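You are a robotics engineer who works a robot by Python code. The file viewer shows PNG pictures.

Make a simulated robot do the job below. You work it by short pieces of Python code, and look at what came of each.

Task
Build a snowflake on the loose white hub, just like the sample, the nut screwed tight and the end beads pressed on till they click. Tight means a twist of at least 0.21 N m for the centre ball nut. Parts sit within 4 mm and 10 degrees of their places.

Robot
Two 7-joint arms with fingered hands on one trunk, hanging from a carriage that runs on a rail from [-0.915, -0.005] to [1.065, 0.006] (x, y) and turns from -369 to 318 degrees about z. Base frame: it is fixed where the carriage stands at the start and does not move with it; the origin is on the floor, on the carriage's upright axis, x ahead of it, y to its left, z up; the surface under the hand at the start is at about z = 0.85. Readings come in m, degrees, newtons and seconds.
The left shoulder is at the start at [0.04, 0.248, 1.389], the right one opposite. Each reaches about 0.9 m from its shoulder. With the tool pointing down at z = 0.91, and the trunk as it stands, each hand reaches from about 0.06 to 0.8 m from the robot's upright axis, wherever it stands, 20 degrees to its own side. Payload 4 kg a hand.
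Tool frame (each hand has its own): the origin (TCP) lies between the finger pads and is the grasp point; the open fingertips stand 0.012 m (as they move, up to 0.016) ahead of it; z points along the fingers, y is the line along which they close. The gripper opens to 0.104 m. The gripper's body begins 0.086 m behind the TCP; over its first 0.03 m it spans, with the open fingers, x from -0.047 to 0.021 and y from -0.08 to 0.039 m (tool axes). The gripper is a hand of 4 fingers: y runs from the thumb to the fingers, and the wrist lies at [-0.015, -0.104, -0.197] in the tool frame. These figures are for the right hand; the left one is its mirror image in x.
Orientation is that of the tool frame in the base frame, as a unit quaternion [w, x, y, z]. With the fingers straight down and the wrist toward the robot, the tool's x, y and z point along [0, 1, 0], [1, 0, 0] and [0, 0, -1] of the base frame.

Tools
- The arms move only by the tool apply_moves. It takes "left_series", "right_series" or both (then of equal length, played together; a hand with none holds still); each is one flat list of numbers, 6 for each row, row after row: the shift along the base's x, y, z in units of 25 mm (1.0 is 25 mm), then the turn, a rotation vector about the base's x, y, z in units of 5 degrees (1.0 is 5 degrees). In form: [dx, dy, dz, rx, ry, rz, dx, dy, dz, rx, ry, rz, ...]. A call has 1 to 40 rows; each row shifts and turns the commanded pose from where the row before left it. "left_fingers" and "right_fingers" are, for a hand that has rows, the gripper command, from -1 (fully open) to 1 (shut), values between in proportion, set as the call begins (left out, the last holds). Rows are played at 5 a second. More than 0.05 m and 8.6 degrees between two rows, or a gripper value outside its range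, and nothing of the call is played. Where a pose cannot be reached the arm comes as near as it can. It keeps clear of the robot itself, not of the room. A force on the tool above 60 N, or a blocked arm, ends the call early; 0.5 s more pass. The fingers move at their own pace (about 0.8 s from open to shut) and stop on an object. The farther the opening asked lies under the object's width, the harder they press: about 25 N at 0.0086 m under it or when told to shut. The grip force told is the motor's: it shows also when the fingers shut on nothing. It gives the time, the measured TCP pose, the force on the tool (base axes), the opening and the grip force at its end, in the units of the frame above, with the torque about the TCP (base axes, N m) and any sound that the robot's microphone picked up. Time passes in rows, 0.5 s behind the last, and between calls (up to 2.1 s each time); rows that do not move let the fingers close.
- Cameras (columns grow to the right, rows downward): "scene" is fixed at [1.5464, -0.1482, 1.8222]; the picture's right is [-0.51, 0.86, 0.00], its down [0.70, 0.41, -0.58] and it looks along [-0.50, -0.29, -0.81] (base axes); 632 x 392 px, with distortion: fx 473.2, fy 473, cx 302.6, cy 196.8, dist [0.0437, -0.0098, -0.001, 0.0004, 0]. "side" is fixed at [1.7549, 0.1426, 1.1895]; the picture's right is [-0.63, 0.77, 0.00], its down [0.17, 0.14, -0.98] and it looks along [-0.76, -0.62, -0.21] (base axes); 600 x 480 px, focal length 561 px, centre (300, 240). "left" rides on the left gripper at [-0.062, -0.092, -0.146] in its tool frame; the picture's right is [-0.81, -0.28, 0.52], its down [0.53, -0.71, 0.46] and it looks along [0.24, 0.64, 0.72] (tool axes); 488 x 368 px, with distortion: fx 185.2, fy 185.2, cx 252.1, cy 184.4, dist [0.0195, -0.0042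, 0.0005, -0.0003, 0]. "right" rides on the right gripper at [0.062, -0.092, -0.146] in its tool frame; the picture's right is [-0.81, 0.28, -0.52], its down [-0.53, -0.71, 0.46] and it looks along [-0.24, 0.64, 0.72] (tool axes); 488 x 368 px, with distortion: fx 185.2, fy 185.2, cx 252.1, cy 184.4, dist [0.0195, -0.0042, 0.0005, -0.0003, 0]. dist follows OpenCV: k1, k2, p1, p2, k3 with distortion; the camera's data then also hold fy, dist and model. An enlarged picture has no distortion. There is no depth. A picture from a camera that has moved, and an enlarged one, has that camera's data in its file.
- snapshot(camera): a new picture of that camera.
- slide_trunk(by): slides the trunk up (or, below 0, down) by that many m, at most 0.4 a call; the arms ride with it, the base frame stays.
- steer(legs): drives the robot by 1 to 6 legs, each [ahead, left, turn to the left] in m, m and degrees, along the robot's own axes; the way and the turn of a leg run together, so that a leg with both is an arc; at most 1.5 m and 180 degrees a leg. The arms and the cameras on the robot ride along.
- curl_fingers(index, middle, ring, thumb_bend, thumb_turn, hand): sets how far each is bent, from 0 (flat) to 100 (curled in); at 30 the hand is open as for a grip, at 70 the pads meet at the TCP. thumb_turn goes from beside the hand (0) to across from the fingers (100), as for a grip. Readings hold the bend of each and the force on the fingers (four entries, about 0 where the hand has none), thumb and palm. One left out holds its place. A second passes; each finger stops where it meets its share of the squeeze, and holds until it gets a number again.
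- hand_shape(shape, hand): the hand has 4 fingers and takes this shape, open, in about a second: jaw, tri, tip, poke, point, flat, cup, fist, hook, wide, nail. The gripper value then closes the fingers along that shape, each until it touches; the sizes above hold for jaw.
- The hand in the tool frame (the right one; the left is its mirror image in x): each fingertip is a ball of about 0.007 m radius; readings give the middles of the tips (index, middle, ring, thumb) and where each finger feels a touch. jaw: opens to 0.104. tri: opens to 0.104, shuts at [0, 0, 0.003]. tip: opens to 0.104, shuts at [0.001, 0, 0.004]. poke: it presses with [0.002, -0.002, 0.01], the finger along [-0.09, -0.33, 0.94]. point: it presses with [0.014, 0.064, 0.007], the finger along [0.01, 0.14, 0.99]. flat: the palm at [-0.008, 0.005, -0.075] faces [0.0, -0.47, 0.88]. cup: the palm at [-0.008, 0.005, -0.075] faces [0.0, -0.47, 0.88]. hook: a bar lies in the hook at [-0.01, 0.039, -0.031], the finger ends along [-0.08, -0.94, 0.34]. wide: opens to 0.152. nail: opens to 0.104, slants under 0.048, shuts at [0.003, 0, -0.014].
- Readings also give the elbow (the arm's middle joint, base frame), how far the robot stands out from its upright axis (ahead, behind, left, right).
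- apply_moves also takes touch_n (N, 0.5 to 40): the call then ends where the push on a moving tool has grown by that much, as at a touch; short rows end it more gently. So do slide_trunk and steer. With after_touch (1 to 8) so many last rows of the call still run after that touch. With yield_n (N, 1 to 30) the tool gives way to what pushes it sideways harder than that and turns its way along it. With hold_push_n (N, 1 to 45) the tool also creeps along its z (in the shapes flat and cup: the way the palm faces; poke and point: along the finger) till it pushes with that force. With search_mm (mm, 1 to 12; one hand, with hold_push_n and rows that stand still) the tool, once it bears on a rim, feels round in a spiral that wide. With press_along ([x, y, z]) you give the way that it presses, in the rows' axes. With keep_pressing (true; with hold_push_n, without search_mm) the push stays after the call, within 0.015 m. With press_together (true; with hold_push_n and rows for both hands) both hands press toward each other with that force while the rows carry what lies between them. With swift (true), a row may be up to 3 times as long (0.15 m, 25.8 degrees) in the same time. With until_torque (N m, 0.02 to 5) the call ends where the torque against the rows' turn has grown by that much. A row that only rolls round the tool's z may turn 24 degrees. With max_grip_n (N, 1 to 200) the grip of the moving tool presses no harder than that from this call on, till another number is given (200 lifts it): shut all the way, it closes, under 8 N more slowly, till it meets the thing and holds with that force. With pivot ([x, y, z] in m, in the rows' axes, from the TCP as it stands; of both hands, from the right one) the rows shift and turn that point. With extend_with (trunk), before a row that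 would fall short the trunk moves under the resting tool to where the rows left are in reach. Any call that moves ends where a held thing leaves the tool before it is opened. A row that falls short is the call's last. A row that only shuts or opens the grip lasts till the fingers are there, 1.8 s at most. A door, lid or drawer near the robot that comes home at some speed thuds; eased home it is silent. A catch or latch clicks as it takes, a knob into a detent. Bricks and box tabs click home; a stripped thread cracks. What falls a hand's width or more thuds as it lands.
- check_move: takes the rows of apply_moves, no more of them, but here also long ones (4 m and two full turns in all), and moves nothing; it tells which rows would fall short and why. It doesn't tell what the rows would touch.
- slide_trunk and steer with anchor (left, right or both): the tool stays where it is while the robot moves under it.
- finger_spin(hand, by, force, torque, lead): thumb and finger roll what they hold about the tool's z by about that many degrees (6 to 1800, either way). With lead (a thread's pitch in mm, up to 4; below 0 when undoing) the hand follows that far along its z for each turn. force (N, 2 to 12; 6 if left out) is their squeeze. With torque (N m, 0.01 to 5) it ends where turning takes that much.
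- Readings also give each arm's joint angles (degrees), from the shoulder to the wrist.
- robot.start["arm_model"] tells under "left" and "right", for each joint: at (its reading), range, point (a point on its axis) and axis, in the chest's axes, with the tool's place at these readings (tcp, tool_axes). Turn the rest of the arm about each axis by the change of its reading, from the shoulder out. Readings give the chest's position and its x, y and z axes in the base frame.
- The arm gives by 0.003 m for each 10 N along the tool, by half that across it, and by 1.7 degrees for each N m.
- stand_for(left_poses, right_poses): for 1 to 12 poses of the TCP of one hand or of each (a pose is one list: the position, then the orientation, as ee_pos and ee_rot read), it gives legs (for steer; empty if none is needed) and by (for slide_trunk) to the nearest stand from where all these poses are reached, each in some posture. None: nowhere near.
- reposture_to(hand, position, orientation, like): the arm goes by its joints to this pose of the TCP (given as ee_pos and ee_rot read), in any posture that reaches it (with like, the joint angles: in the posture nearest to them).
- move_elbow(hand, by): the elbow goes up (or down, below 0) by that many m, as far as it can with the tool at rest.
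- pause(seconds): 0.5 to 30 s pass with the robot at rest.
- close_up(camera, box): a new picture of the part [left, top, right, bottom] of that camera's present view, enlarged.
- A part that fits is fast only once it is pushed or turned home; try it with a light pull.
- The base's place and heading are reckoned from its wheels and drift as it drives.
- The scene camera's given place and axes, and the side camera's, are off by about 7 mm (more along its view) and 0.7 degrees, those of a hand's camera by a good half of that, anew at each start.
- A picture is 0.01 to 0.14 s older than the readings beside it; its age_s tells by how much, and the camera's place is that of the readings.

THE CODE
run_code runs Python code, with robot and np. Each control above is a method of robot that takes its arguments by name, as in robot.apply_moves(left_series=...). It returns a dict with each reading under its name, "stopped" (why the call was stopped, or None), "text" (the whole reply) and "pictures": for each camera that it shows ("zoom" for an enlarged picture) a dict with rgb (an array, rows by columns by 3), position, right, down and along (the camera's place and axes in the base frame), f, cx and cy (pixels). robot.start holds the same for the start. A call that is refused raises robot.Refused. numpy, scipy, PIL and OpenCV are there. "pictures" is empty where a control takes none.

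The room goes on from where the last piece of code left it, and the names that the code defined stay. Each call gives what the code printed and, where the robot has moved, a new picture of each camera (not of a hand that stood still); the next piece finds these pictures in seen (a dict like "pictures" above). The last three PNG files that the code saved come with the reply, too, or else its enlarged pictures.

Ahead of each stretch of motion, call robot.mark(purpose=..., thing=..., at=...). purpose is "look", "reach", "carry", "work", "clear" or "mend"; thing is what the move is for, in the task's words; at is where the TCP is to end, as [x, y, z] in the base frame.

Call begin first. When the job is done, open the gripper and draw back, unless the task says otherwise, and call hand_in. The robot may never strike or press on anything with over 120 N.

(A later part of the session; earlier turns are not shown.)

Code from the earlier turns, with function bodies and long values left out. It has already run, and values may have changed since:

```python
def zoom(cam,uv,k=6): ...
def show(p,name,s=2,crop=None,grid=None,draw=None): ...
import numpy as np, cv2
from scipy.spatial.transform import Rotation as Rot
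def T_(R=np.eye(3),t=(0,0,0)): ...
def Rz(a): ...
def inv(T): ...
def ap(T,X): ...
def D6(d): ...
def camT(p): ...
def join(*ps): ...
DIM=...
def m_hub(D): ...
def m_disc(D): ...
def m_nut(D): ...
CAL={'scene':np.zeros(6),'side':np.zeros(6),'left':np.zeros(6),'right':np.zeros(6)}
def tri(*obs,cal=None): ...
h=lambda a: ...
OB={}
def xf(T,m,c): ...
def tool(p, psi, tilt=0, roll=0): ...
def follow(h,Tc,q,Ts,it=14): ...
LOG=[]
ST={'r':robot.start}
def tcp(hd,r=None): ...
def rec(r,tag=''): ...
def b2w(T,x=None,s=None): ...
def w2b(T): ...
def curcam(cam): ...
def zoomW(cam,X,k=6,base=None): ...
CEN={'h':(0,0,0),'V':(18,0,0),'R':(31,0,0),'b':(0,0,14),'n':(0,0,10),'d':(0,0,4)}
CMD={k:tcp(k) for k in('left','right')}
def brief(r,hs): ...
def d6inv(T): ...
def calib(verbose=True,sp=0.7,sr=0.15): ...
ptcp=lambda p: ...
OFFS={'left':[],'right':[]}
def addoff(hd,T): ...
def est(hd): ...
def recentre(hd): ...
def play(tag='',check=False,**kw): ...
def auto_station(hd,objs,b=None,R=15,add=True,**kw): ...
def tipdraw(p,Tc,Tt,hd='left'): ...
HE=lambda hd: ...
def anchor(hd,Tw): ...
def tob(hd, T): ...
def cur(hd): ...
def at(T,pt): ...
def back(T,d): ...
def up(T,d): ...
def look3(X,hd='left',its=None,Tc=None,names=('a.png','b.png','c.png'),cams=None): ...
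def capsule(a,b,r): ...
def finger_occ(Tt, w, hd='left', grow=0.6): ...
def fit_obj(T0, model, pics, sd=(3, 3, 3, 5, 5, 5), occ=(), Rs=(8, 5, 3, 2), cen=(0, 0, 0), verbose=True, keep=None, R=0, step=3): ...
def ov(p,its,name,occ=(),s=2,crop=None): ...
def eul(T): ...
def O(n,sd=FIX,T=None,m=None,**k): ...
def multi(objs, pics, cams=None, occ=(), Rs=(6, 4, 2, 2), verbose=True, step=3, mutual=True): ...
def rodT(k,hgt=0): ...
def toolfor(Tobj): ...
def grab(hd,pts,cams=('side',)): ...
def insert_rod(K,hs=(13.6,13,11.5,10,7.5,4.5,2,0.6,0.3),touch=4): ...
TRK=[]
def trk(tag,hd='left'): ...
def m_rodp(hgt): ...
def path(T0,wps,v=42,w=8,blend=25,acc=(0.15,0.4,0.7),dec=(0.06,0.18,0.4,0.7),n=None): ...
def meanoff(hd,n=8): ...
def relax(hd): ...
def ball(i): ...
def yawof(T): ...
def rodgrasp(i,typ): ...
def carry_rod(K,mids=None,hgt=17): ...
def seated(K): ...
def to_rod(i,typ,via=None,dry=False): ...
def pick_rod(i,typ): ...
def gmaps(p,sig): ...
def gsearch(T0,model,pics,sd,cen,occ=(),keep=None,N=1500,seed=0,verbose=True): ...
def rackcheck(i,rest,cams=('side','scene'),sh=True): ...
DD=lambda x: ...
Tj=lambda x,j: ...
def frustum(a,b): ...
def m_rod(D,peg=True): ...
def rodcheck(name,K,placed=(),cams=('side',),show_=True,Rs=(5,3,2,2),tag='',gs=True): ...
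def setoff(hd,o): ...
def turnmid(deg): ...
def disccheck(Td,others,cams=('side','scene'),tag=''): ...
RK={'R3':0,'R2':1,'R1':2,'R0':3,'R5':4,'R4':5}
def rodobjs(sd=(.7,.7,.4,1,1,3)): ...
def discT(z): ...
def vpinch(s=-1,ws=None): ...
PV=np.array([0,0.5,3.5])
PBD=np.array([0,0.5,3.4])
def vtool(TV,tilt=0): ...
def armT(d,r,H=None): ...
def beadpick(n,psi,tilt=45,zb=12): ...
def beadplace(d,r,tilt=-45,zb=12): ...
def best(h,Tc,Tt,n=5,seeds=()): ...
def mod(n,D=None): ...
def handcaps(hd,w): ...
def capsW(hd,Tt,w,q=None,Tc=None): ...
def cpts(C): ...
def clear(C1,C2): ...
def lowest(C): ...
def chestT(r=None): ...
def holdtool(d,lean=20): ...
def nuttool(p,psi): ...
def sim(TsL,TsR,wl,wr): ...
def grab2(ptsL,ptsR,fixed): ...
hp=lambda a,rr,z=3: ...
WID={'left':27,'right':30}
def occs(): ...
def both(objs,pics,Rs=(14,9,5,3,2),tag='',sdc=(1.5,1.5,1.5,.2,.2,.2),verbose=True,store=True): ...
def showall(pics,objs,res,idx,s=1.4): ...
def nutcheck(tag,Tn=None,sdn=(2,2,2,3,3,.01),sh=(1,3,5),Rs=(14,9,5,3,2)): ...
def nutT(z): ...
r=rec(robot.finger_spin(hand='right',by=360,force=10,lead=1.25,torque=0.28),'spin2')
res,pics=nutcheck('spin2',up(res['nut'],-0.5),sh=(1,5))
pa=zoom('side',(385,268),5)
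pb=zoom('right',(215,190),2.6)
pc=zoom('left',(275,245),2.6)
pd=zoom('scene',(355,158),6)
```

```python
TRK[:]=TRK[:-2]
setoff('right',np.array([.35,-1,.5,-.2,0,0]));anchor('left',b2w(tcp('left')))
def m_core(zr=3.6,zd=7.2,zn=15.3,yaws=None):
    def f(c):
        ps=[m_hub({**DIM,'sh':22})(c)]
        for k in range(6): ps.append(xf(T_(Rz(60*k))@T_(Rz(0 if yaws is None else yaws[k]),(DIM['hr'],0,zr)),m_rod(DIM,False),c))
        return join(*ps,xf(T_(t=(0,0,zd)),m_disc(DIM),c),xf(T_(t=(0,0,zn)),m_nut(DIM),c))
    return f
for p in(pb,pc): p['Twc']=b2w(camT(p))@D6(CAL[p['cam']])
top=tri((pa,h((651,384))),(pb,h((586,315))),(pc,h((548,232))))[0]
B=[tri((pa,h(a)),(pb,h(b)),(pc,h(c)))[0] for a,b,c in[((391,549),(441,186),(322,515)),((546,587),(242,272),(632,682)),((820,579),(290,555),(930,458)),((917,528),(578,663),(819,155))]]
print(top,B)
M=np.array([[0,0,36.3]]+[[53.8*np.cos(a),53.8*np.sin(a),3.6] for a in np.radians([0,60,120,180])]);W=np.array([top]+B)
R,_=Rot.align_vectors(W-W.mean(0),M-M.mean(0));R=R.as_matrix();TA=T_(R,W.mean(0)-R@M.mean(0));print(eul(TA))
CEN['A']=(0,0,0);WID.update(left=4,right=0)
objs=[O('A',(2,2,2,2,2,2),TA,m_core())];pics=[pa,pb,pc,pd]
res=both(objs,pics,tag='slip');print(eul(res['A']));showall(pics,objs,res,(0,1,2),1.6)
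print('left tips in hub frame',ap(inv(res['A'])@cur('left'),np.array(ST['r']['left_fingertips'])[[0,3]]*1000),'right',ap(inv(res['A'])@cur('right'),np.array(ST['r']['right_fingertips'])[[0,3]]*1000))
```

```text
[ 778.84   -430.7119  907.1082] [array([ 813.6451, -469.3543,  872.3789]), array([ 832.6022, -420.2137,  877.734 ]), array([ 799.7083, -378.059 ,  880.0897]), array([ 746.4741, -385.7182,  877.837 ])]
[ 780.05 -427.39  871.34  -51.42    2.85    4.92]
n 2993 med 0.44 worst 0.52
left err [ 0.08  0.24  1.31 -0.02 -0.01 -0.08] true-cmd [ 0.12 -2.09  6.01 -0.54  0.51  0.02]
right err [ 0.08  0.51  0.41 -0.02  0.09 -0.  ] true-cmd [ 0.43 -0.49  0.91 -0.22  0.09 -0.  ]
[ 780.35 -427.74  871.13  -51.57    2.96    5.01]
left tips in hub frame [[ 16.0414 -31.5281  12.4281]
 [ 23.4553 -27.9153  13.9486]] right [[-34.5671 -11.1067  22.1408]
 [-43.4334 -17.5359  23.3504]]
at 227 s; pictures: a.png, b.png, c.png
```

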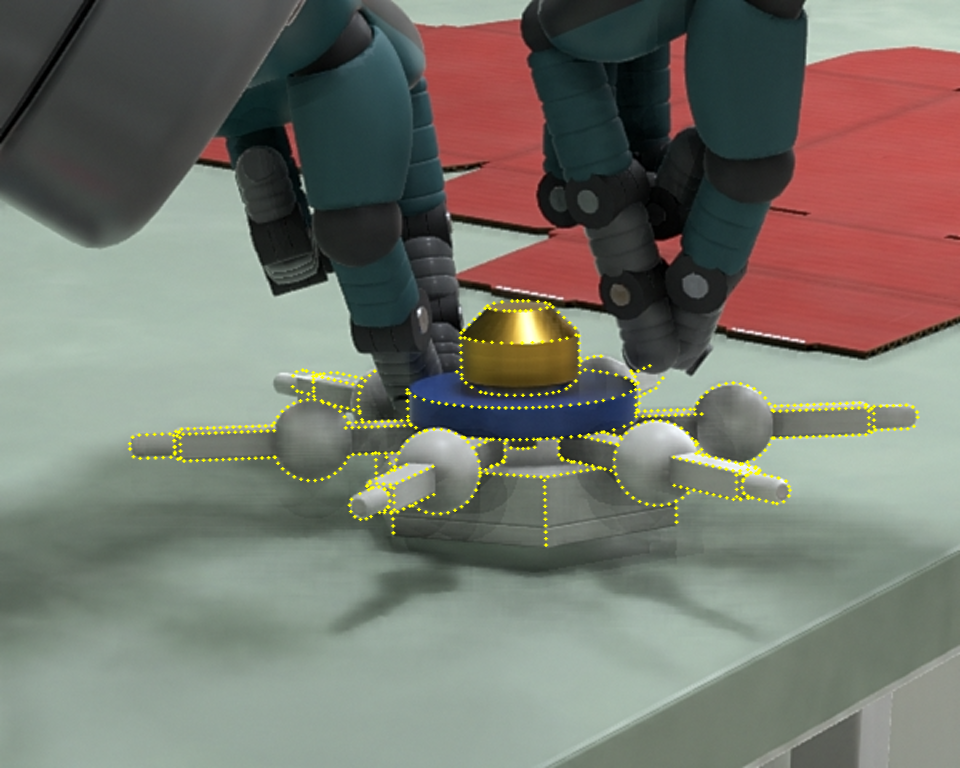

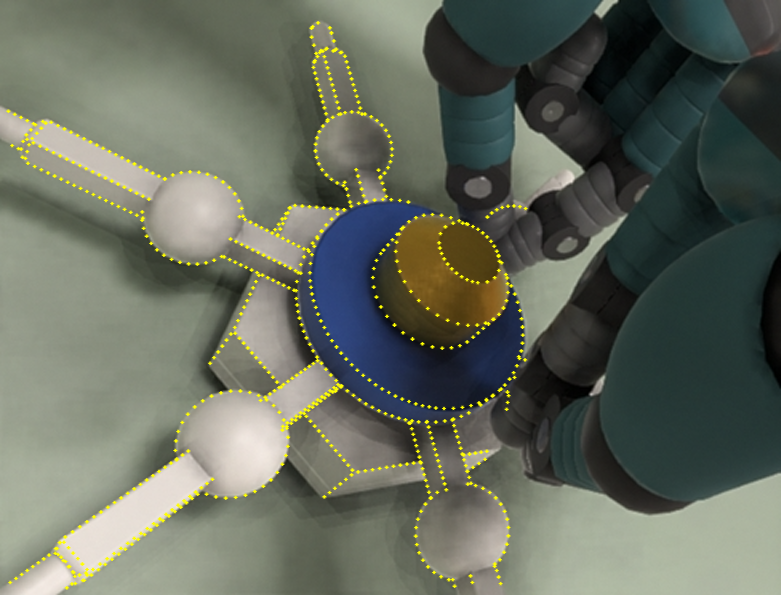

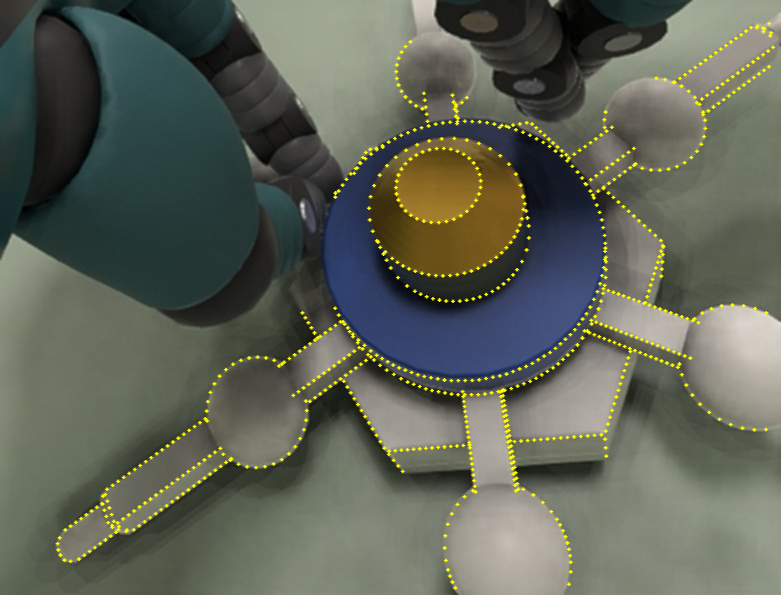

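```python
names=['T_','at','back','up','tool','nuttool','holdtool','objT','mod','m_core','rodT','ball','rodobjs','b2w','w2b','cur','tob','anchor','relax','setoff','trk','HE','tcp','rec','brief','path','play','fing','sim','capsW','clear','lowest','zoom','zoomW','curcam','grab','grab2','O','multi','both','gsearch','fit_obj','nutcheck','showall','ov','show','finger_occ','occs','vtool','beadpick','beadplace','armT','eul','perr','yawof','follow','best']
names=['T_','at','back','up','tool','nuttool','holdtool','objT','mod','m_core','rodT','ball','rodobjs','b2w','w2b','cur','tob','anchor','relax','setoff','trk','HE','tcp','rec','brief','path','play','fing','sim','capsW','clear','lowest','zoom','zoomW','curcam','grab','grab2','O']
print(DIM,WID,CEN,PV,PBD)
X=OB['A'][:3,3]
p1=zoomW('scene',X,5);p2=zoomW('side',X,5)
show(p1,'a.png',1.5);show(p2,'b.png',1.5)
show(curcam('left'),'c.png',2) if isinstance(curcam('left'),dict) and 'rgb' in curcam('left') else None
```

```text
{'hR': np.float64(41.02370858194214), 'hH': np.float64(17.90857785699395), 'hr': np.float64(22.992854093516044), 'hs': np.float64(7.4259033761873585), 'sr': np.float64(3.8930047338254528), 'sh': np.float64(44.306601225308036), 'vL': np.float64(23.934377696123626), 'vW': np.float64(14.921508276987982), 'vh': np.float64(7.696141129798994), 'wa': np.float64(50.8464967968949), 'wx': np.float64(10.155875862885893), 'ww': np.float64(11.146289992666468), 'wt': np.float64(7.505884458426905), 'wl': np.float64(39.68939419807234), 'wp': np.float64(7.664320318240157), 'b0': np.float64(7.156556178465254), 'bz1': np.float64(4.87783487812247), 'br1': np.float64(10.346508039938243), 'bz2': np.float64(15.012530339456482), 'br2': np.float64(10.442652500711516), 'bH': np.float64(33.83635059884007), 'bt': np.float64(2.026666316031682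), 'rw': 6.97, 'rb': 30.8, 'rR': 10.4, 'rs': 64.5, 'rl': 77.15, 'rt': 3.0, 'rp': 11.6, 'rpw': 6.9, 'dR': np.float64(28.810430942663814), 'dH': np.float64(8.042452847018776), 'dh': np.float64(4.502682536235326), 'nR': np.float64(14.912673631044287), 'nz1': 2.5, 'nz2': np.float64(13.928450178984438), 'nH': np.float64(20.95983926248827), 'nt': np.float64(7.95681291845308), 'n0': 12, 'rc': 1.2} {'left': 4, 'right': 0} {'h': (0, 0, 0), 'V': (18, 0, 0), 'R': (31, 0, 0), 'b': (0, 0, 14), 'n': (0, 0, 10), 'd': (0, 0, 4), 'S': (0, 0, 0), 'A': (0, 0, 0)} [0.  0.5 3.5] [0.  0.5 3.4]
at 231 s; pictures: a.png, b.png, c.png
```

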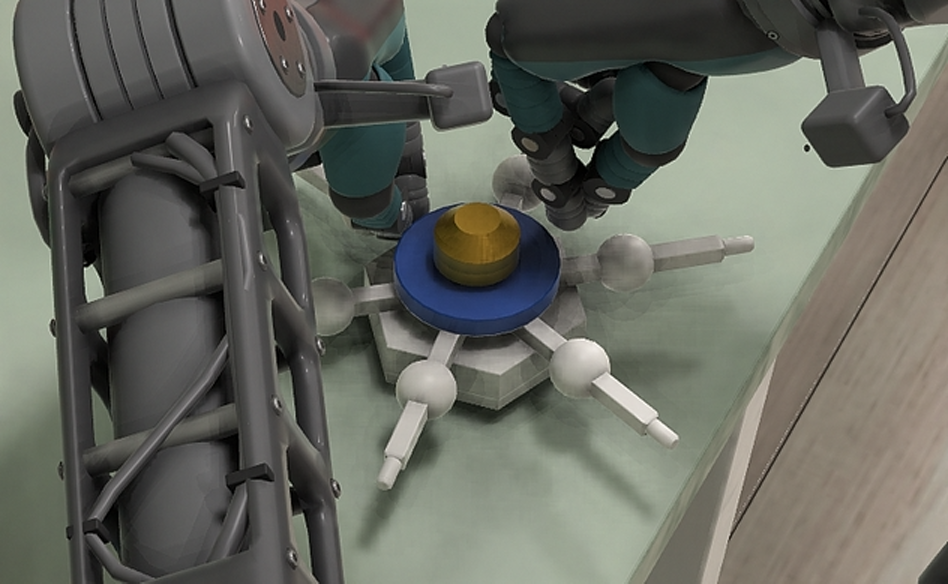

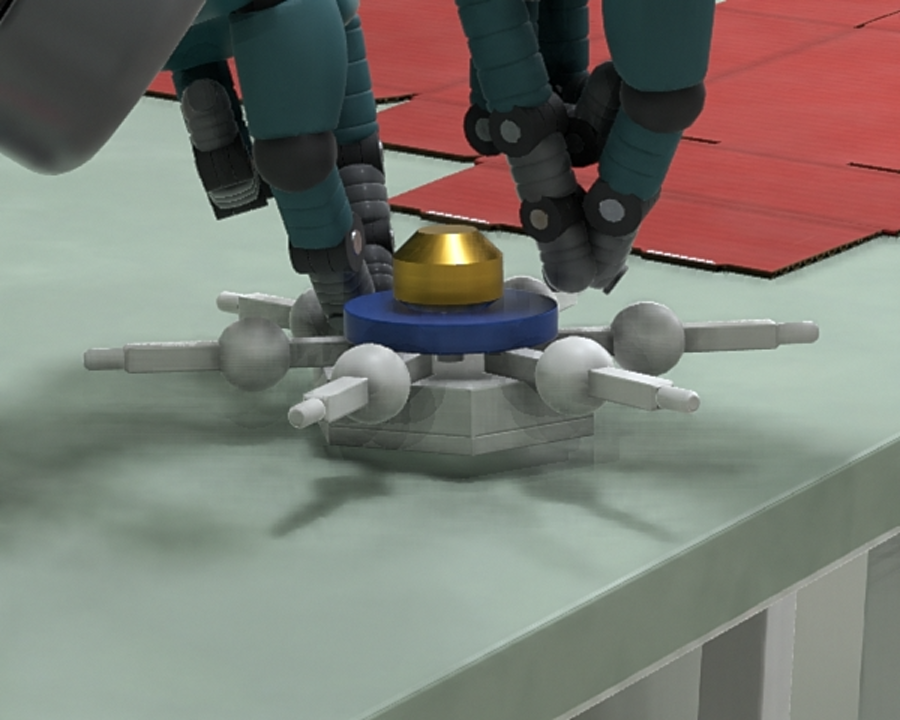

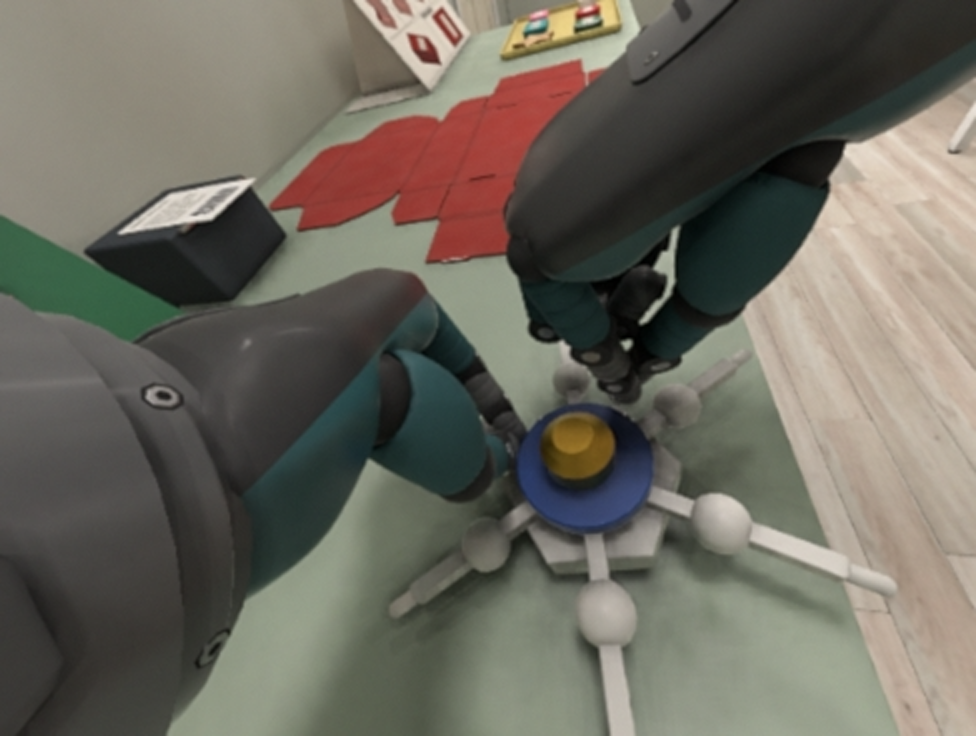

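```python
r=ST['r'];brief(r,('left','right'))
print({k:v for k,v in r.items() if k not in('pictures','text')})
print('curL',eul(cur('left')),'cmdL',eul(b2w(CMD['left'])),'curR',eul(cur('right')))
print(TRK[-8:])
for tag,l in LOG[-12:]:
    print(tag,l['t'],l.get('left_force'),l.get('left_width'),l.get('right_force'),l.get('right_moment'),l.get('right_width'),l['stopped'])
```

```text
left W [ 769.8 -461.9  880.5] meas-cmd [ 0.02 -2.33  4.71 -0.52  0.53  0.1 ] F [0.9, -0.4, 11.1] M [-0.01, -0.03, -0.07] w 0.0079 g 16.4 ff [13.1, 0.0, 0.1, 0.0, 20.0, 0.0] elb [1.1902, -0.2827, 1.0837] q [25.3, 17.7, -44.6, 83.4, 54.9, -56.2, -9.1]
right W [ 745.7 -409.9  896.3] meas-cmd [0. 0. 0. 0. 0. 0.] F [0.1, 0.5, -0.5] M [0.0, 0.03, 0.0] w 0.0001 g 10.5 ff [0.0, 0.0, 0.0, 0.0, 0.0, 0.0] elb [0.4912, -0.0407, 1.1151] q [28.4, 35.0, -67.0, 111.0, 9.2, -65.6, 54.4]
t 222.3 chest [0.9407, 0.0056, 1.3598] stopped the jaws are shut, and hold nothing ['fingers rolled: 248.0', 'strokes: 7', 'stopped: the jaws are shut, and hold nothing']
{'stopped': 'the jaws are shut, and hold nothing', 't': 222.3, 'left_ee_pos': [0.7718, -0.4561, 0.8808], 'left_ee_rot': [-0.089, 0.829, -0.533, -0.147], 'left_force': [0.9, -0.4, 11.1], 'left_mean force': [1.28, -0.02, 10.58], 'left_moment': [-0.01, -0.03, -0.07], 'left_width': 0.0079, 'left_gripper_force': 16.4, 'left_shape': 'tip', 'left_bend': [71.0, 100.0, 100.0, 69.0, 100.0], 'left_finger forces': [13.1, 0.0, 0.1, 0.0, 20.0, 0.0], 'left_fingertips': [[-0.0019, 0.0039, 0.0027], [0.0077, -0.0019, -0.0589], [0.0246, -0.0035, -0.0666], [0.0037, -0.0012, -0.0009]], 'left_touch': [[0.0013, 0.0044, 0.0079], None, None, [0.0028, -0.0014, 0.006]], 'left_joint angles': [25.3, 17.7, -44.6, 83.4, 54.9, -56.2, -9.1], 'left_elbow': [1.1902, -0.2827, 1.0837], 'right_ee_pos':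 [0.7481, -0.4038, 0.8966], 'right_ee_rot': [0.009, 1.0, -0.006, -0.002], 'right_force': [0.1, 0.5, -0.5], 'right_mean force': [-0.43, 0.25, -0.02], 'right_moment': [0.0, 0.03, 0.0], 'right_width': 0.0001, 'right_gripper_force': 10.5, 'right_shape': 'tip', 'right_bend': [71.0, 93.0, 95.0, 70.0, 100.0], 'right_finger forces': [0.0, 0.0, 0.0, 0.0, 0.0, 0.0], 'right_fingertips': [[0.0033, -0.0008, 0.0032], [-0.0079, -0.0039, -0.0468], [-0.0242, -0.0071, -0.0566], [-0.0073, -0.0036, 0.0021]], 'right_joint angles': [28.4, 35.0, -67.0, 111.0, 9.2, -65.6, 54.4], 'right_elbow': [0.4912, -0.0407, 1.1151], 'trunk travel left (down, up)': [-0.481, 0.282], 'robot x, y, heading': [0.9367, 0.0089, -108.4], 'stands out': [0.567, 0.094, 0.408, 0.485], 'chest position': [0.9407, 0.0056, 1.3598], 'chest axes': [[-0.3136, -0.9496, 0.0005], [0.9496, -0.3136, 0.0002], [0.0, 0.0005, 1.0]], 'fingers rolled': 248.0, 'strokes': 7}
curL [ 769.86 -461.67  881.77  -65.18   19.8   179.46] cmdL [ 769.73 -459.58  875.76  -64.95   20.07 -179.8 ] curR [ 746.1  -410.35  897.2    -0.22    0.32  178.8 ]
[('setN', 'left', array([ 0.9678,  0.5907,  0.1876, -0.304 ,  0.3065,  0.1931])), ('setN', 'right', array([ 0.3961, -0.9831,  0.934 , -0.0538,  0.0274,  0.0046])), ('pressN', 'left', array([ 1.3261,  0.2768,  0.3539, -0.3144,  0.2368,  0.171 ])), ('pressN', 'right', array([ 0.5886, -1.222 ,  1.0061, -0.1693,  0.0673,  0.0227])), ('spin1', 'left', array([ 0.7799,  0.4629,  0.769 , -0.3499,  0.2042,  0.1687])), ('spin1', 'right', array([ 0.352 , -1.0755,  0.532 , -0.2536,  0.0106,  0.0659])), ('slip', 'left', array([ 0.1247, -2.092 ,  6.0148, -0.5364,  0.5135,  0.0169])), ('slip', 'right', array([ 0.4295, -0.4871,  0.914 , -0.2165,  0.0875, -0.0012]))]
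repost 144.3 [0.5, -0.1, 0.7] 0.0679 [0.0, -0.9, 1.1] [0.06, -0.04, 0.03] 0.1037 None
preN 146.8 [0.5, -0.1, -0.5] 0.0679 [0.6, -0.3, -0.2] [-0.02, 0.05, -0.01] 0.037 None
downN 148.5 [-0.2, 0.3, -0.7] 0.0679 [0.3, 0.2, -0.1] [-0.04, 0.02, 0.0] 0.037 None
closeN 150.2 [0.4, -0.4, -0.9] 0.0679 [-0.3, 0.3, -0.2] [0.02, -0.02, -0.02] 0.028 None
carryN 154.1 [0.1, -0.5, -0.7] 0.0276 [-0.4, 0.9, 0.6] [0.03, 0.0, 0.01] 0.0277 None
downH 155.7 [-0.1, -0.3, 0.4] 0.0276 [-1.1, 0.9, 0.2] [0.02, 0.02, 0.02] 0.0276 None
closeH 156.8 [0.1, 0.7, 0.8] 0.018 [0.6, 0.0, -0.6] [0.01, -0.01, 0.02] 0.0276 None
setN 159.4 [-1.2, -0.1, 0.2] 0.0178 [0.0, 0.2, 1.0] [0.03, -0.01, 0.0] 0.0259 None
pressN 160.7 [0.7, -0.9, -0.9] 0.0178 [-0.3, 0.7, 1.2] [0.03, 0.0, 0.04] 0.0255 stopped in row 4 (right hand): the force on the tool changed by as much as was asked; the commanded pose now lies on the row's line, as far along as the tool got
spin1 196.7 [0.4, 0.4, 1.6] 0.0168 [0.2, -0.6, -1.0] [-0.02, 0.04, 0.03] 0.0286 None
levelH 197.6 [0.1, 0.6, -0.9] 0.0168 [0.7, 0.8, -1.0] [-0.01, -0.01, 0.03] 0.0354 None
spin2 222.3 [0.9, -0.4, 11.1] 0.0079 [0.1, 0.5, -0.5] [0.0, 0.03, 0.0] 0.0001 the jaws are shut, and hold nothing
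at 231 s; pictures: none, as the robot has not moved
```

```python
A=OB['A'];print(eul(A))
# predicted flat pose: pivot about the lowest bottom edge
hx=np.array([(DIM['hR']*np.cos(a),DIM['hR']*np.sin(a),-DIM['hH']) for a in np.radians(30+60*np.arange(6))]);Wx=ap(A,hx);print(Wx.round(1))
i=np.argsort(Wx[:,2])[:2];Af=T_(Rz(yawof(A)));Af[:3,3]=Wx[i].mean(0)-ap(Af,hx[i].mean(0));Af[2,3]=867.9;print('flat',eul(Af))
def cornertool(H,d,lean=30,r=37.2,dz=0): return at(tool(H[:3,3]+Rz(d)@np.array([r*np.cos(np.pi/6),0,7.6+dz]),d-90,-lean),(0,-0.35,3.5))
Tc=chestT();qL=ST['r']['left_joint angles'];qR=ST['r']['right_joint angles']
Xn=Af[:3,3]+[0,0,15.3]
for d in(yawof(Af),yawof(Af)+60):
  for lean in (25,35):
    TL=cornertool(Af,d,lean);oL=follow('left',Tc,qL,path(CMD['left'],[w2b(TL)]))[-1];row=[]
    for psi in(-45,-60,-75,-90,-105,-120,-135,-150):
        TR=nuttool(Xn,psi);oR=follow('right',Tc,qR,path(CMD['right'],[w2b(TR)]))[-1]
        row.append((psi,clear(capsW('left',w2b(TL),23,oL[0],Tc),capsW('right',w2b(TR),30,oR[0],Tc))[0].item(),int(oR[2])))
    print(round(d),lean,'mL',int(oL[2]),row)
```

```text
[ 780.35 -427.74  871.13  -51.57    2.96    5.01]
[[ 819.1 -441.2  853.3]
 [ 813.1 -400.8  856.9]
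 [ 775.  -385.6  856.9]
 [ 742.9 -410.9  853.4]
 [ 748.9 -451.3  849.7]
 [ 787.  -466.5  849.7]]
flat [ 781.   -425.85  867.9   -51.57    0.      0.  ]
-52 25 mL 48 [(-45, 3.6, 43), (-60, 5.4, 40), (-75, 6.7, 38), (-90, 5.8, 37), (-105, 8.9, 36), (-120, -14.6, 27), (-135, -22.2, 21), (-150, -27.0, 16)]
-52 35 mL 47 [(-45, 10.2, 43), (-60, 10.7, 40), (-75, 8.8, 38), (-90, 9.0, 37), (-105, 11.4, 36), (-120, 14.2, 27), (-135, -15.3, 21), (-150, -18.1, 16)]
8 25 mL 35 [(-45, 8.9, 43), (-60, -14.6, 40), (-75, -22.2, 38), (-90, -16.9, 37), (-105, -28.8, 36), (-120, -20.1, 27), (-135, -29.1, 21), (-150, -33.0, 16)]
8 35 mL 35 [(-45, 11.4, 43), (-60, 14.2, 40), (-75, -15.3, 38), (-90, -18.1, 37), (-105, -13.4, 36), (-120, -25.3, 27), (-135, -18.2, 21), (-150, -23.5, 16)]
at 231 s; pictures: none, as the robot has not moved
```

```python
TL=up(CMD['left'],9.0);TR=up(CMD['right'],30)
robot.mark(purpose='mend',thing='white hub',at=(TL[:3,3]/1000).round(4).tolist())
r=play('unload',left=path(CMD['left'],[TL],n=6),right=path(CMD['right'],[TR],n=6))
print(r['left_fingertips'],r['left_touch'])
p2=zoomW('side',X,5);ov(p2,[(Af,m_core())],'a.png',s=1.5)
p1=zoomW('scene',X,5);ov(p1,[(Af,m_core())],'b.png',s=1.5)
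```

```text
left W [ 770.8 -459.2  885.8] meas-cmd [ 1.02  0.37  1.01 -0.29  0.39  0.26] F [0.7, 0.2, 2.2] M [0.01, -0.02, -0.03] w 0.0 g 9.6 ff [3.3, 0.0, 0.1, 0.0, 0.0, 0.0] elb [1.1894, -0.2814, 1.0851] q [25.3, 18.1, -44.5, 84.5, 54.8, -57.1, -8.2]
right W [ 746.7 -406.7  925.5] meas-cmd [ 1.   3.2 -0.8  0.   0.   0. ] F [-0.4, 0.5, 1.0] M [0.0, -0.02, 0.03] w 0.0001 g 11.6 ff [0.0, 0.1, 0.0, 0.0, 0.0, 0.0] elb [0.4837, -0.0411, 1.12] q [29.8, 35.7, -65.4, 114.8, 11.6, -69.5, 53.4]
t 232.7 chest [0.9409, 0.006, 1.3598] stopped stopped in row 6 (left hand): the held thing left the tool; the commanded pose is now the measured one ["left joints allow a turn about the tool's z of: [80.0, -110.0]", "right joints allow a turn about the tool's z of: [80.0, -220.0]", 'stopped in row 6 (left hand): the held thing left the tool; the commanded pose is now the measured one']
[[-0.002, 0.0041, 0.0034], [0.0094, -0.0037, -0.047], [0.0249, -0.007, -0.0566], [0.0015, -0.0066, 0.0033]] [[0.0009, 0.0038, 0.0086], None, None, None]
at 234 s; pictures: scene, right, left, side, a.png, b.png
```

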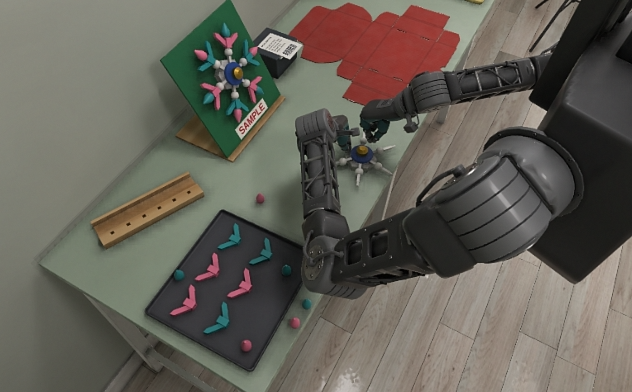

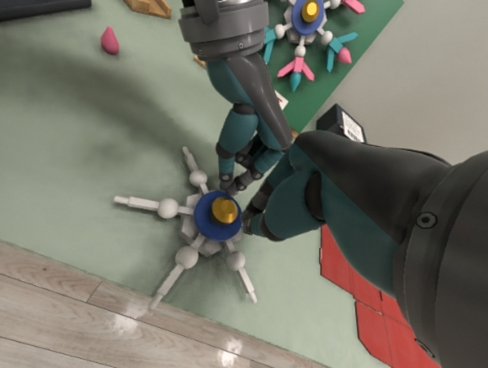

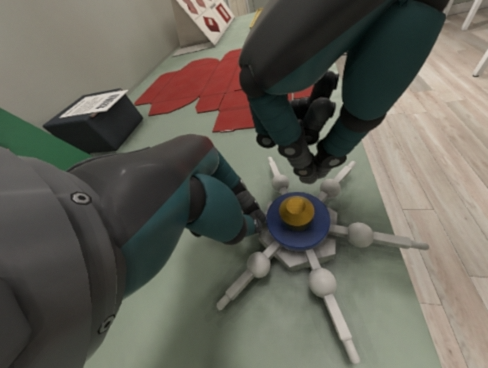

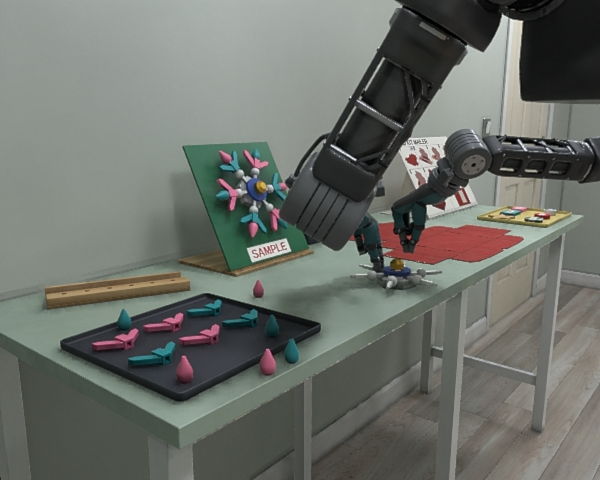

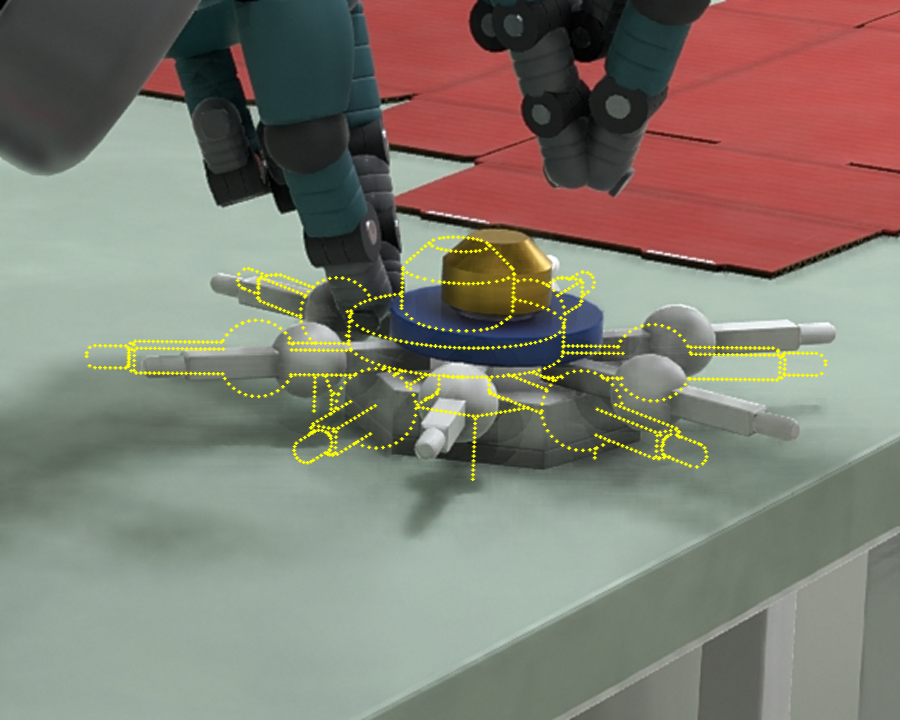

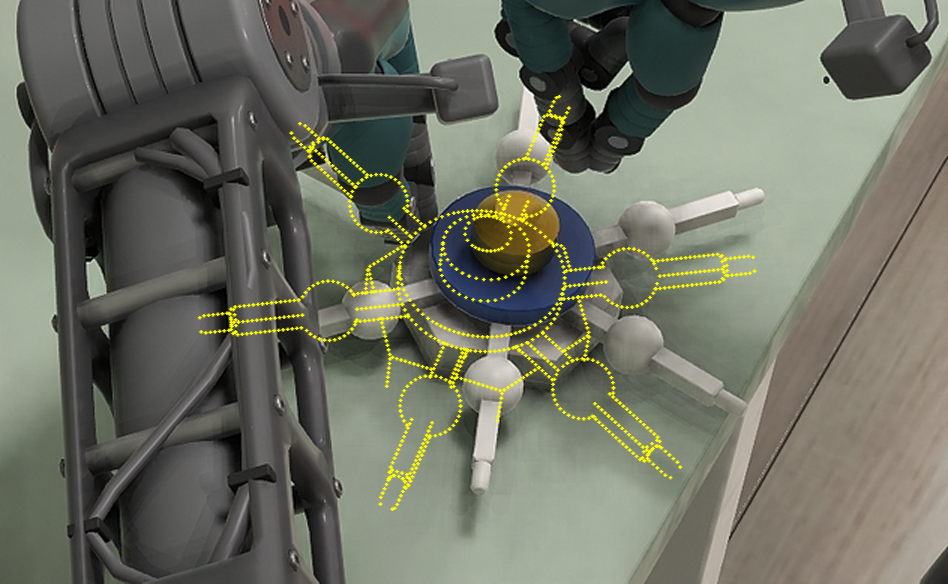

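```python
WID['left']=0
pics=[zoomW('scene',X,5),zoomW('side',X,5)]
A0=T_(Rz(-38),(768,-417,869))
A1=gsearch(A0,m_core(),pics,(8,8,2,4,4,8),(0,0,0),occ=occs())
A1=fit_obj(A1,m_core(),pics,occ=occs());print(eul(A1))
ov(pics[0],[(A1,m_core())],'a.png',occ=occs(),s=1.5);ov(pics[1],[(A1,m_core())],'b.png',occ=occs(),s=1.5)
show(zoomW('right',cur('left')[:3,3],5),'c.png',1.8)
```

```text
search [ 0.74 -5.33 -1.16  0.24  0.14 -1.73] score 1.85
fit n,med: [(863, 0.38), (977, 0.5)]
d [ 0.11 -0.12 -0.03 -0.1   0.03  0.13] sd [0.08 0.11 0.07 0.08 0.06 0.06]
[ 765.3  -421.81  867.81  -39.6     0.18    0.14]
at 239 s; pictures: a.png, b.png, c.png
```

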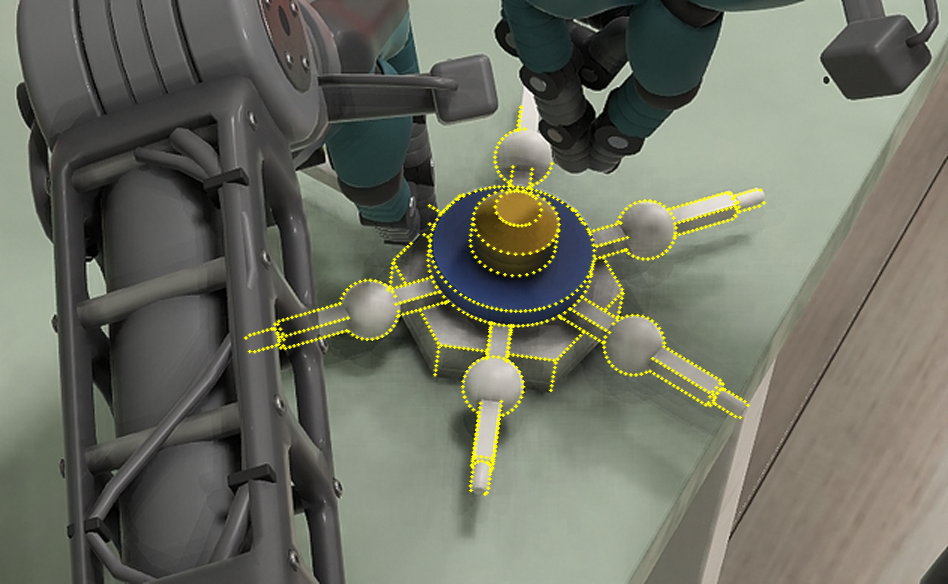

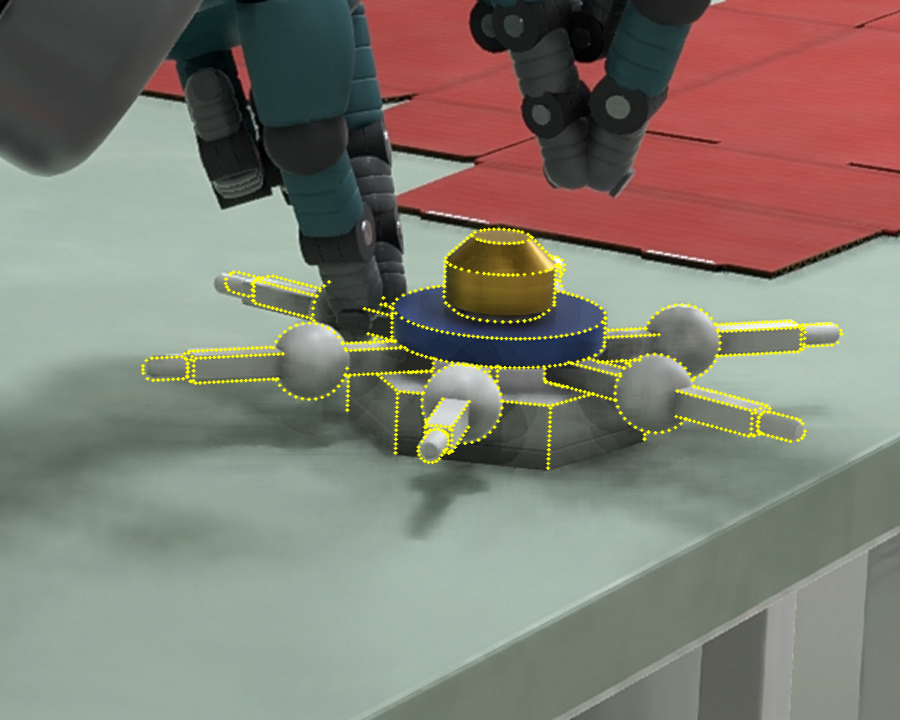

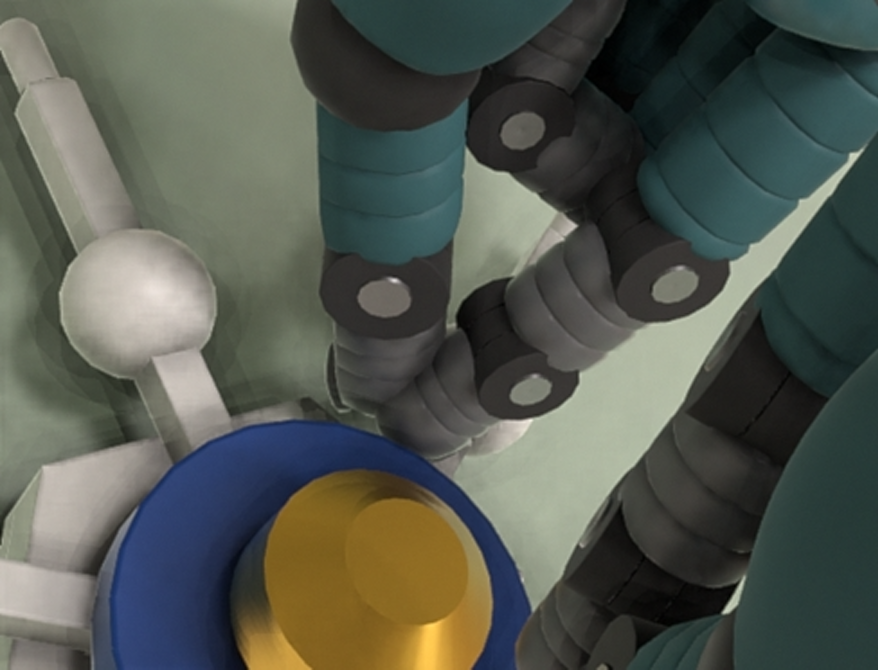

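```python
def flat(T,z=867.9): return T_(Rz(yawof(T)),[T[0,3],T[1,3],z])
OB['A']=flat(A1);H=OB['A'];dL=yawof(H)
setoff('left',np.array([0.8,0.4,0.3,-0.3,0.25,0.15]));setoff('right',np.array([0.4,-0.8,0.8,-0.2,0.05,0]))
TLh=cornertool(H,dL,33)
wl=[tob('left',up(cur('left'),26)),tob('left',back(TLh,26))]
TsL=path(CMD['left'],wl,v=14,w=6,blend=12)
print(len(TsL),[b2w(T)[:3,3].round(0).tolist() for T in TsL])
sim(TsL,[CMD['right']]*len(TsL),0,0);sim(TsL[-1:],[CMD['right']],0,104)
robot.mark(purpose='mend',thing='white hub',at=(TsL[-1][:3,3]/1000).round(4).tolist())
r=play('hoverC',left=TsL)
robot.mark(purpose='reach',thing='centre ball nut',at=(CMD['right'][:3,3]/1000).round(4).tolist())
r=rec(robot.hand_shape(shape='tri',hand='right'),'tri');brief(r,('right',));print(r['right_fingertips'])
WID['right']=104
```

```text
11 [[771.0, -459.0, 888.0], [771.0, -459.0, 893.0], [771.0, -459.0, 902.0], [775.0, -458.0, 910.0], [781.0, -457.0, 908.0], [787.0, -456.0, 905.0], [793.0, -455.0, 903.0], [798.0, -454.0, 901.0], [800.0, -454.0, 900.0], [801.0, -453.0, 900.0], [801.0, -453.0, 900.0]]
clear [26.8, 27.6, 27.3, 28.1, 34.4, 41.5, 46.5, 50.4, 52.6, 53.7, 54.1] margin 41 29
clear [34.3] margin 46 29
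left W [ 802.  -454.   898.7] meas-cmd [ 0.5  -0.71 -1.2   0.07 -0.08  0.07] F [-0.1, 0.6, -0.5] M [0.02, 0.01, -0.03] w 0.0 g 16.0 ff [0.0, 0.1, 0.0, 0.0, 0.0, 0.0] elb [1.238, -0.2242, 1.0635] q [11.6, 21.9, -34.7, 96.9, 46.6, -50.8, 17.0]
t 241.6 chest [0.9408, 0.0061, 1.3597] stopped None ["left joints allow a turn about the tool's z of: [160.0, -100.0]"]
right W [ 746.4 -406.6  925.3] meas-cmd [-0.3   0.1  -0.2   0.    0.11 -0.  ] F [-0.4, 0.0, -0.2] M [0.01, 0.03, -0.02] w 0.0938 g 0.0 ff [0.0, 0.1, 0.0, 0.1, 0.1, 0.0] elb [0.4837, -0.0411, 1.12] q [29.8, 35.7, -65.5, 114.8, 11.6, -69.5, 53.4]
t 242.6 chest [0.9408, 0.006, 1.3597] stopped None []
[[0.0067, 0.0551, 0.0046], [-0.0093, 0.0554, 0.0044], [-0.0242, -0.0071, -0.0566], [0.0007, -0.0567, 0.0015]]
at 243 s; pictures: scene, right, left, side
```

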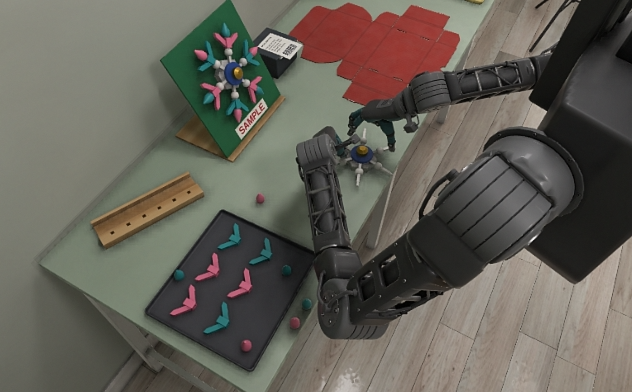

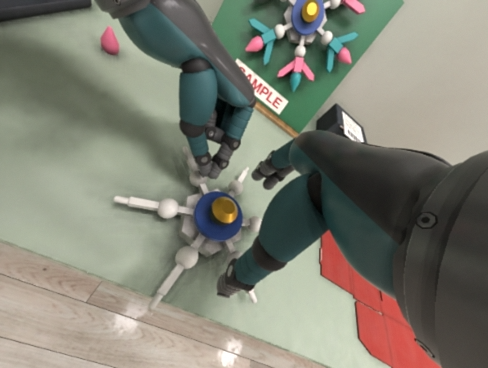

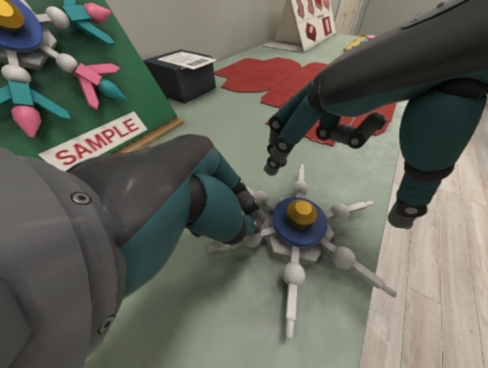

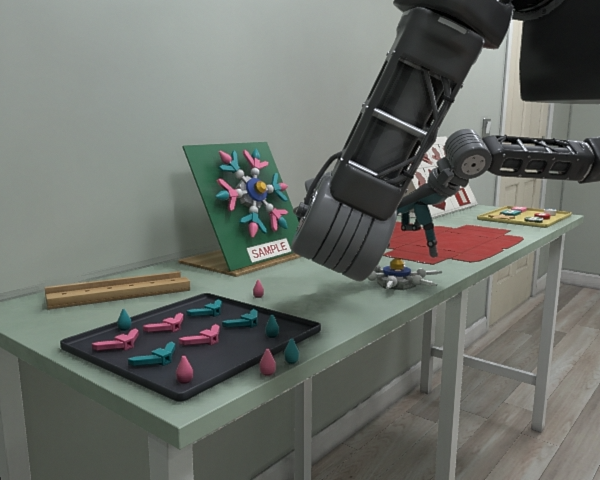

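```python
SHAPE={'left':'tip','right':'tri'}
_handcaps=handcaps
def handcaps(hd,w):
    C=_handcaps(hd,w)
    if SHAPE[hd]=='tri':
        sx=1 if hd=='left' else -1;ix=[(a+[-6.5*sx,0,0],b+[-6.5*sx*(1 if i<2 else .3),0,0],r) for i,(a,b,r) in enumerate(C[:3])]
        md=[(a+[10*sx,0,0],b+[(10 if i<2 else 16)*sx,0,0],r) for i,(a,b,r) in enumerate(C[:3])]
        C=ix+C[3:6]+md[:2]+C[8:10]+md[2:]+C[11:]
    return C
def occs():
    o=[]
    for hd in('left','right'):
        Tt=cur(hd);o+=finger_occ(Tt,WID[hd],hd)[(2 if SHAPE[hd]=='tri' else 0):]
        C=capsW(hd,Tt,WID[hd]);o+=[capsule(a,b,r+.5) for a,b,r in (C[:3] if SHAPE[hd]=='tri' else [])+C[6:15]]
    return o
def fromA():
    H=OB['A'];OB['hub']=H.copy();OB['disc']=H@T_(t=(0,0,7.2));OB['nut']=H@T_(t=(0,0,15.3))
    for n,k in RK.items(): OB[n]=H@T_(Rz(60*k))@T_(t=(DIM['hr'],0,3.6))
fromA();WID['right']=98
H=OB['A'];hp=lambda a,rr,z=3:ap(H@T_(Rz(a)),(rr,0,z))
pics=grab2([hp(0,0,10),hp(60,60),hp(150,60)],[hp(0,0,10),hp(90,60),hp(-30,60)],[('side',hp(0,0,10)),('scene',hp(0,0,10))])
res=both([O('A',(1,1,.1,.1,.1,1),m=m_core())],pics,tag='hoverC');print(eul(res['A']));OB['A']=flat(res['A']);fromA()
objs=[O('hub',(1,1,.1,.1,.1,1)),O('disc',(1,1,.5,.5,.5,.01)),O('nut',(1,1,1,1,1,.01))]+rodobjs((.5,.5,.5,1,2,2))
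res=both(objs,pics,(5,3,2,2),tag='hoverC2')
print('hub',eul(res['hub']),'disc',eul(inv(res['hub'])@res['disc']),'nut',eul(inv(res['hub'])@res['nut']))
for n,k in RK.items(): print(k,eul(inv(rodT(k))@OB[n]))
showall(pics,objs,res,(0,3,7))
```

```text
n 5026 med 0.56 worst 0.66
left err [ 0.04 -0.7  -0.17  0.26 -0.3  -0.15] true-cmd [ 0.84 -0.3   0.13 -0.04 -0.05  0.  ]
right err [-0.71 -2.08  1.11  0.09  0.05  0.2 ] true-cmd [-0.31 -2.88  1.91 -0.11  0.1   0.2 ]
[ 765.49 -421.72  867.92  -39.56    0.1    -0.07]
n 5123 med 0.31 worst 0.91
left err [-0.53 -0.   -0.54 -0.04 -0.11 -0.11] true-cmd [ 0.31 -0.3  -0.41 -0.08 -0.16 -0.11]
right err [-0.05 -0.24 -0.67 -0.01  0.01 -0.17] true-cmd [-0.36 -3.12  1.24 -0.12  0.11  0.02]
hub [ 765.42 -421.72  867.9   -39.61    0.      0.04] disc [-0.45 -0.22  7.03  0.05  0.11 -0.53] nut [ 0.    0.07 15.22  0.05  0.09 -0.45]
0 [-0.33  0.31 -0.03  0.35 -0.47  0.02]
1 [-0.19 -0.14 -0.01  0.12 -0.27 -0.88]
2 [-0.19 -0.32 -0.02 -0.01 -0.48 -0.2 ]
3 [-0.21 -0.45 -0.05  0.7  -0.49  0.56]
4 [-0.05 -0.06  0.01  0.2  -0.22  0.05]
5 [ 0.29  1.34 -0.08 -1.44 -0.36 -0.16]
at 246 s; pictures: a.png, b.png, c.png
```

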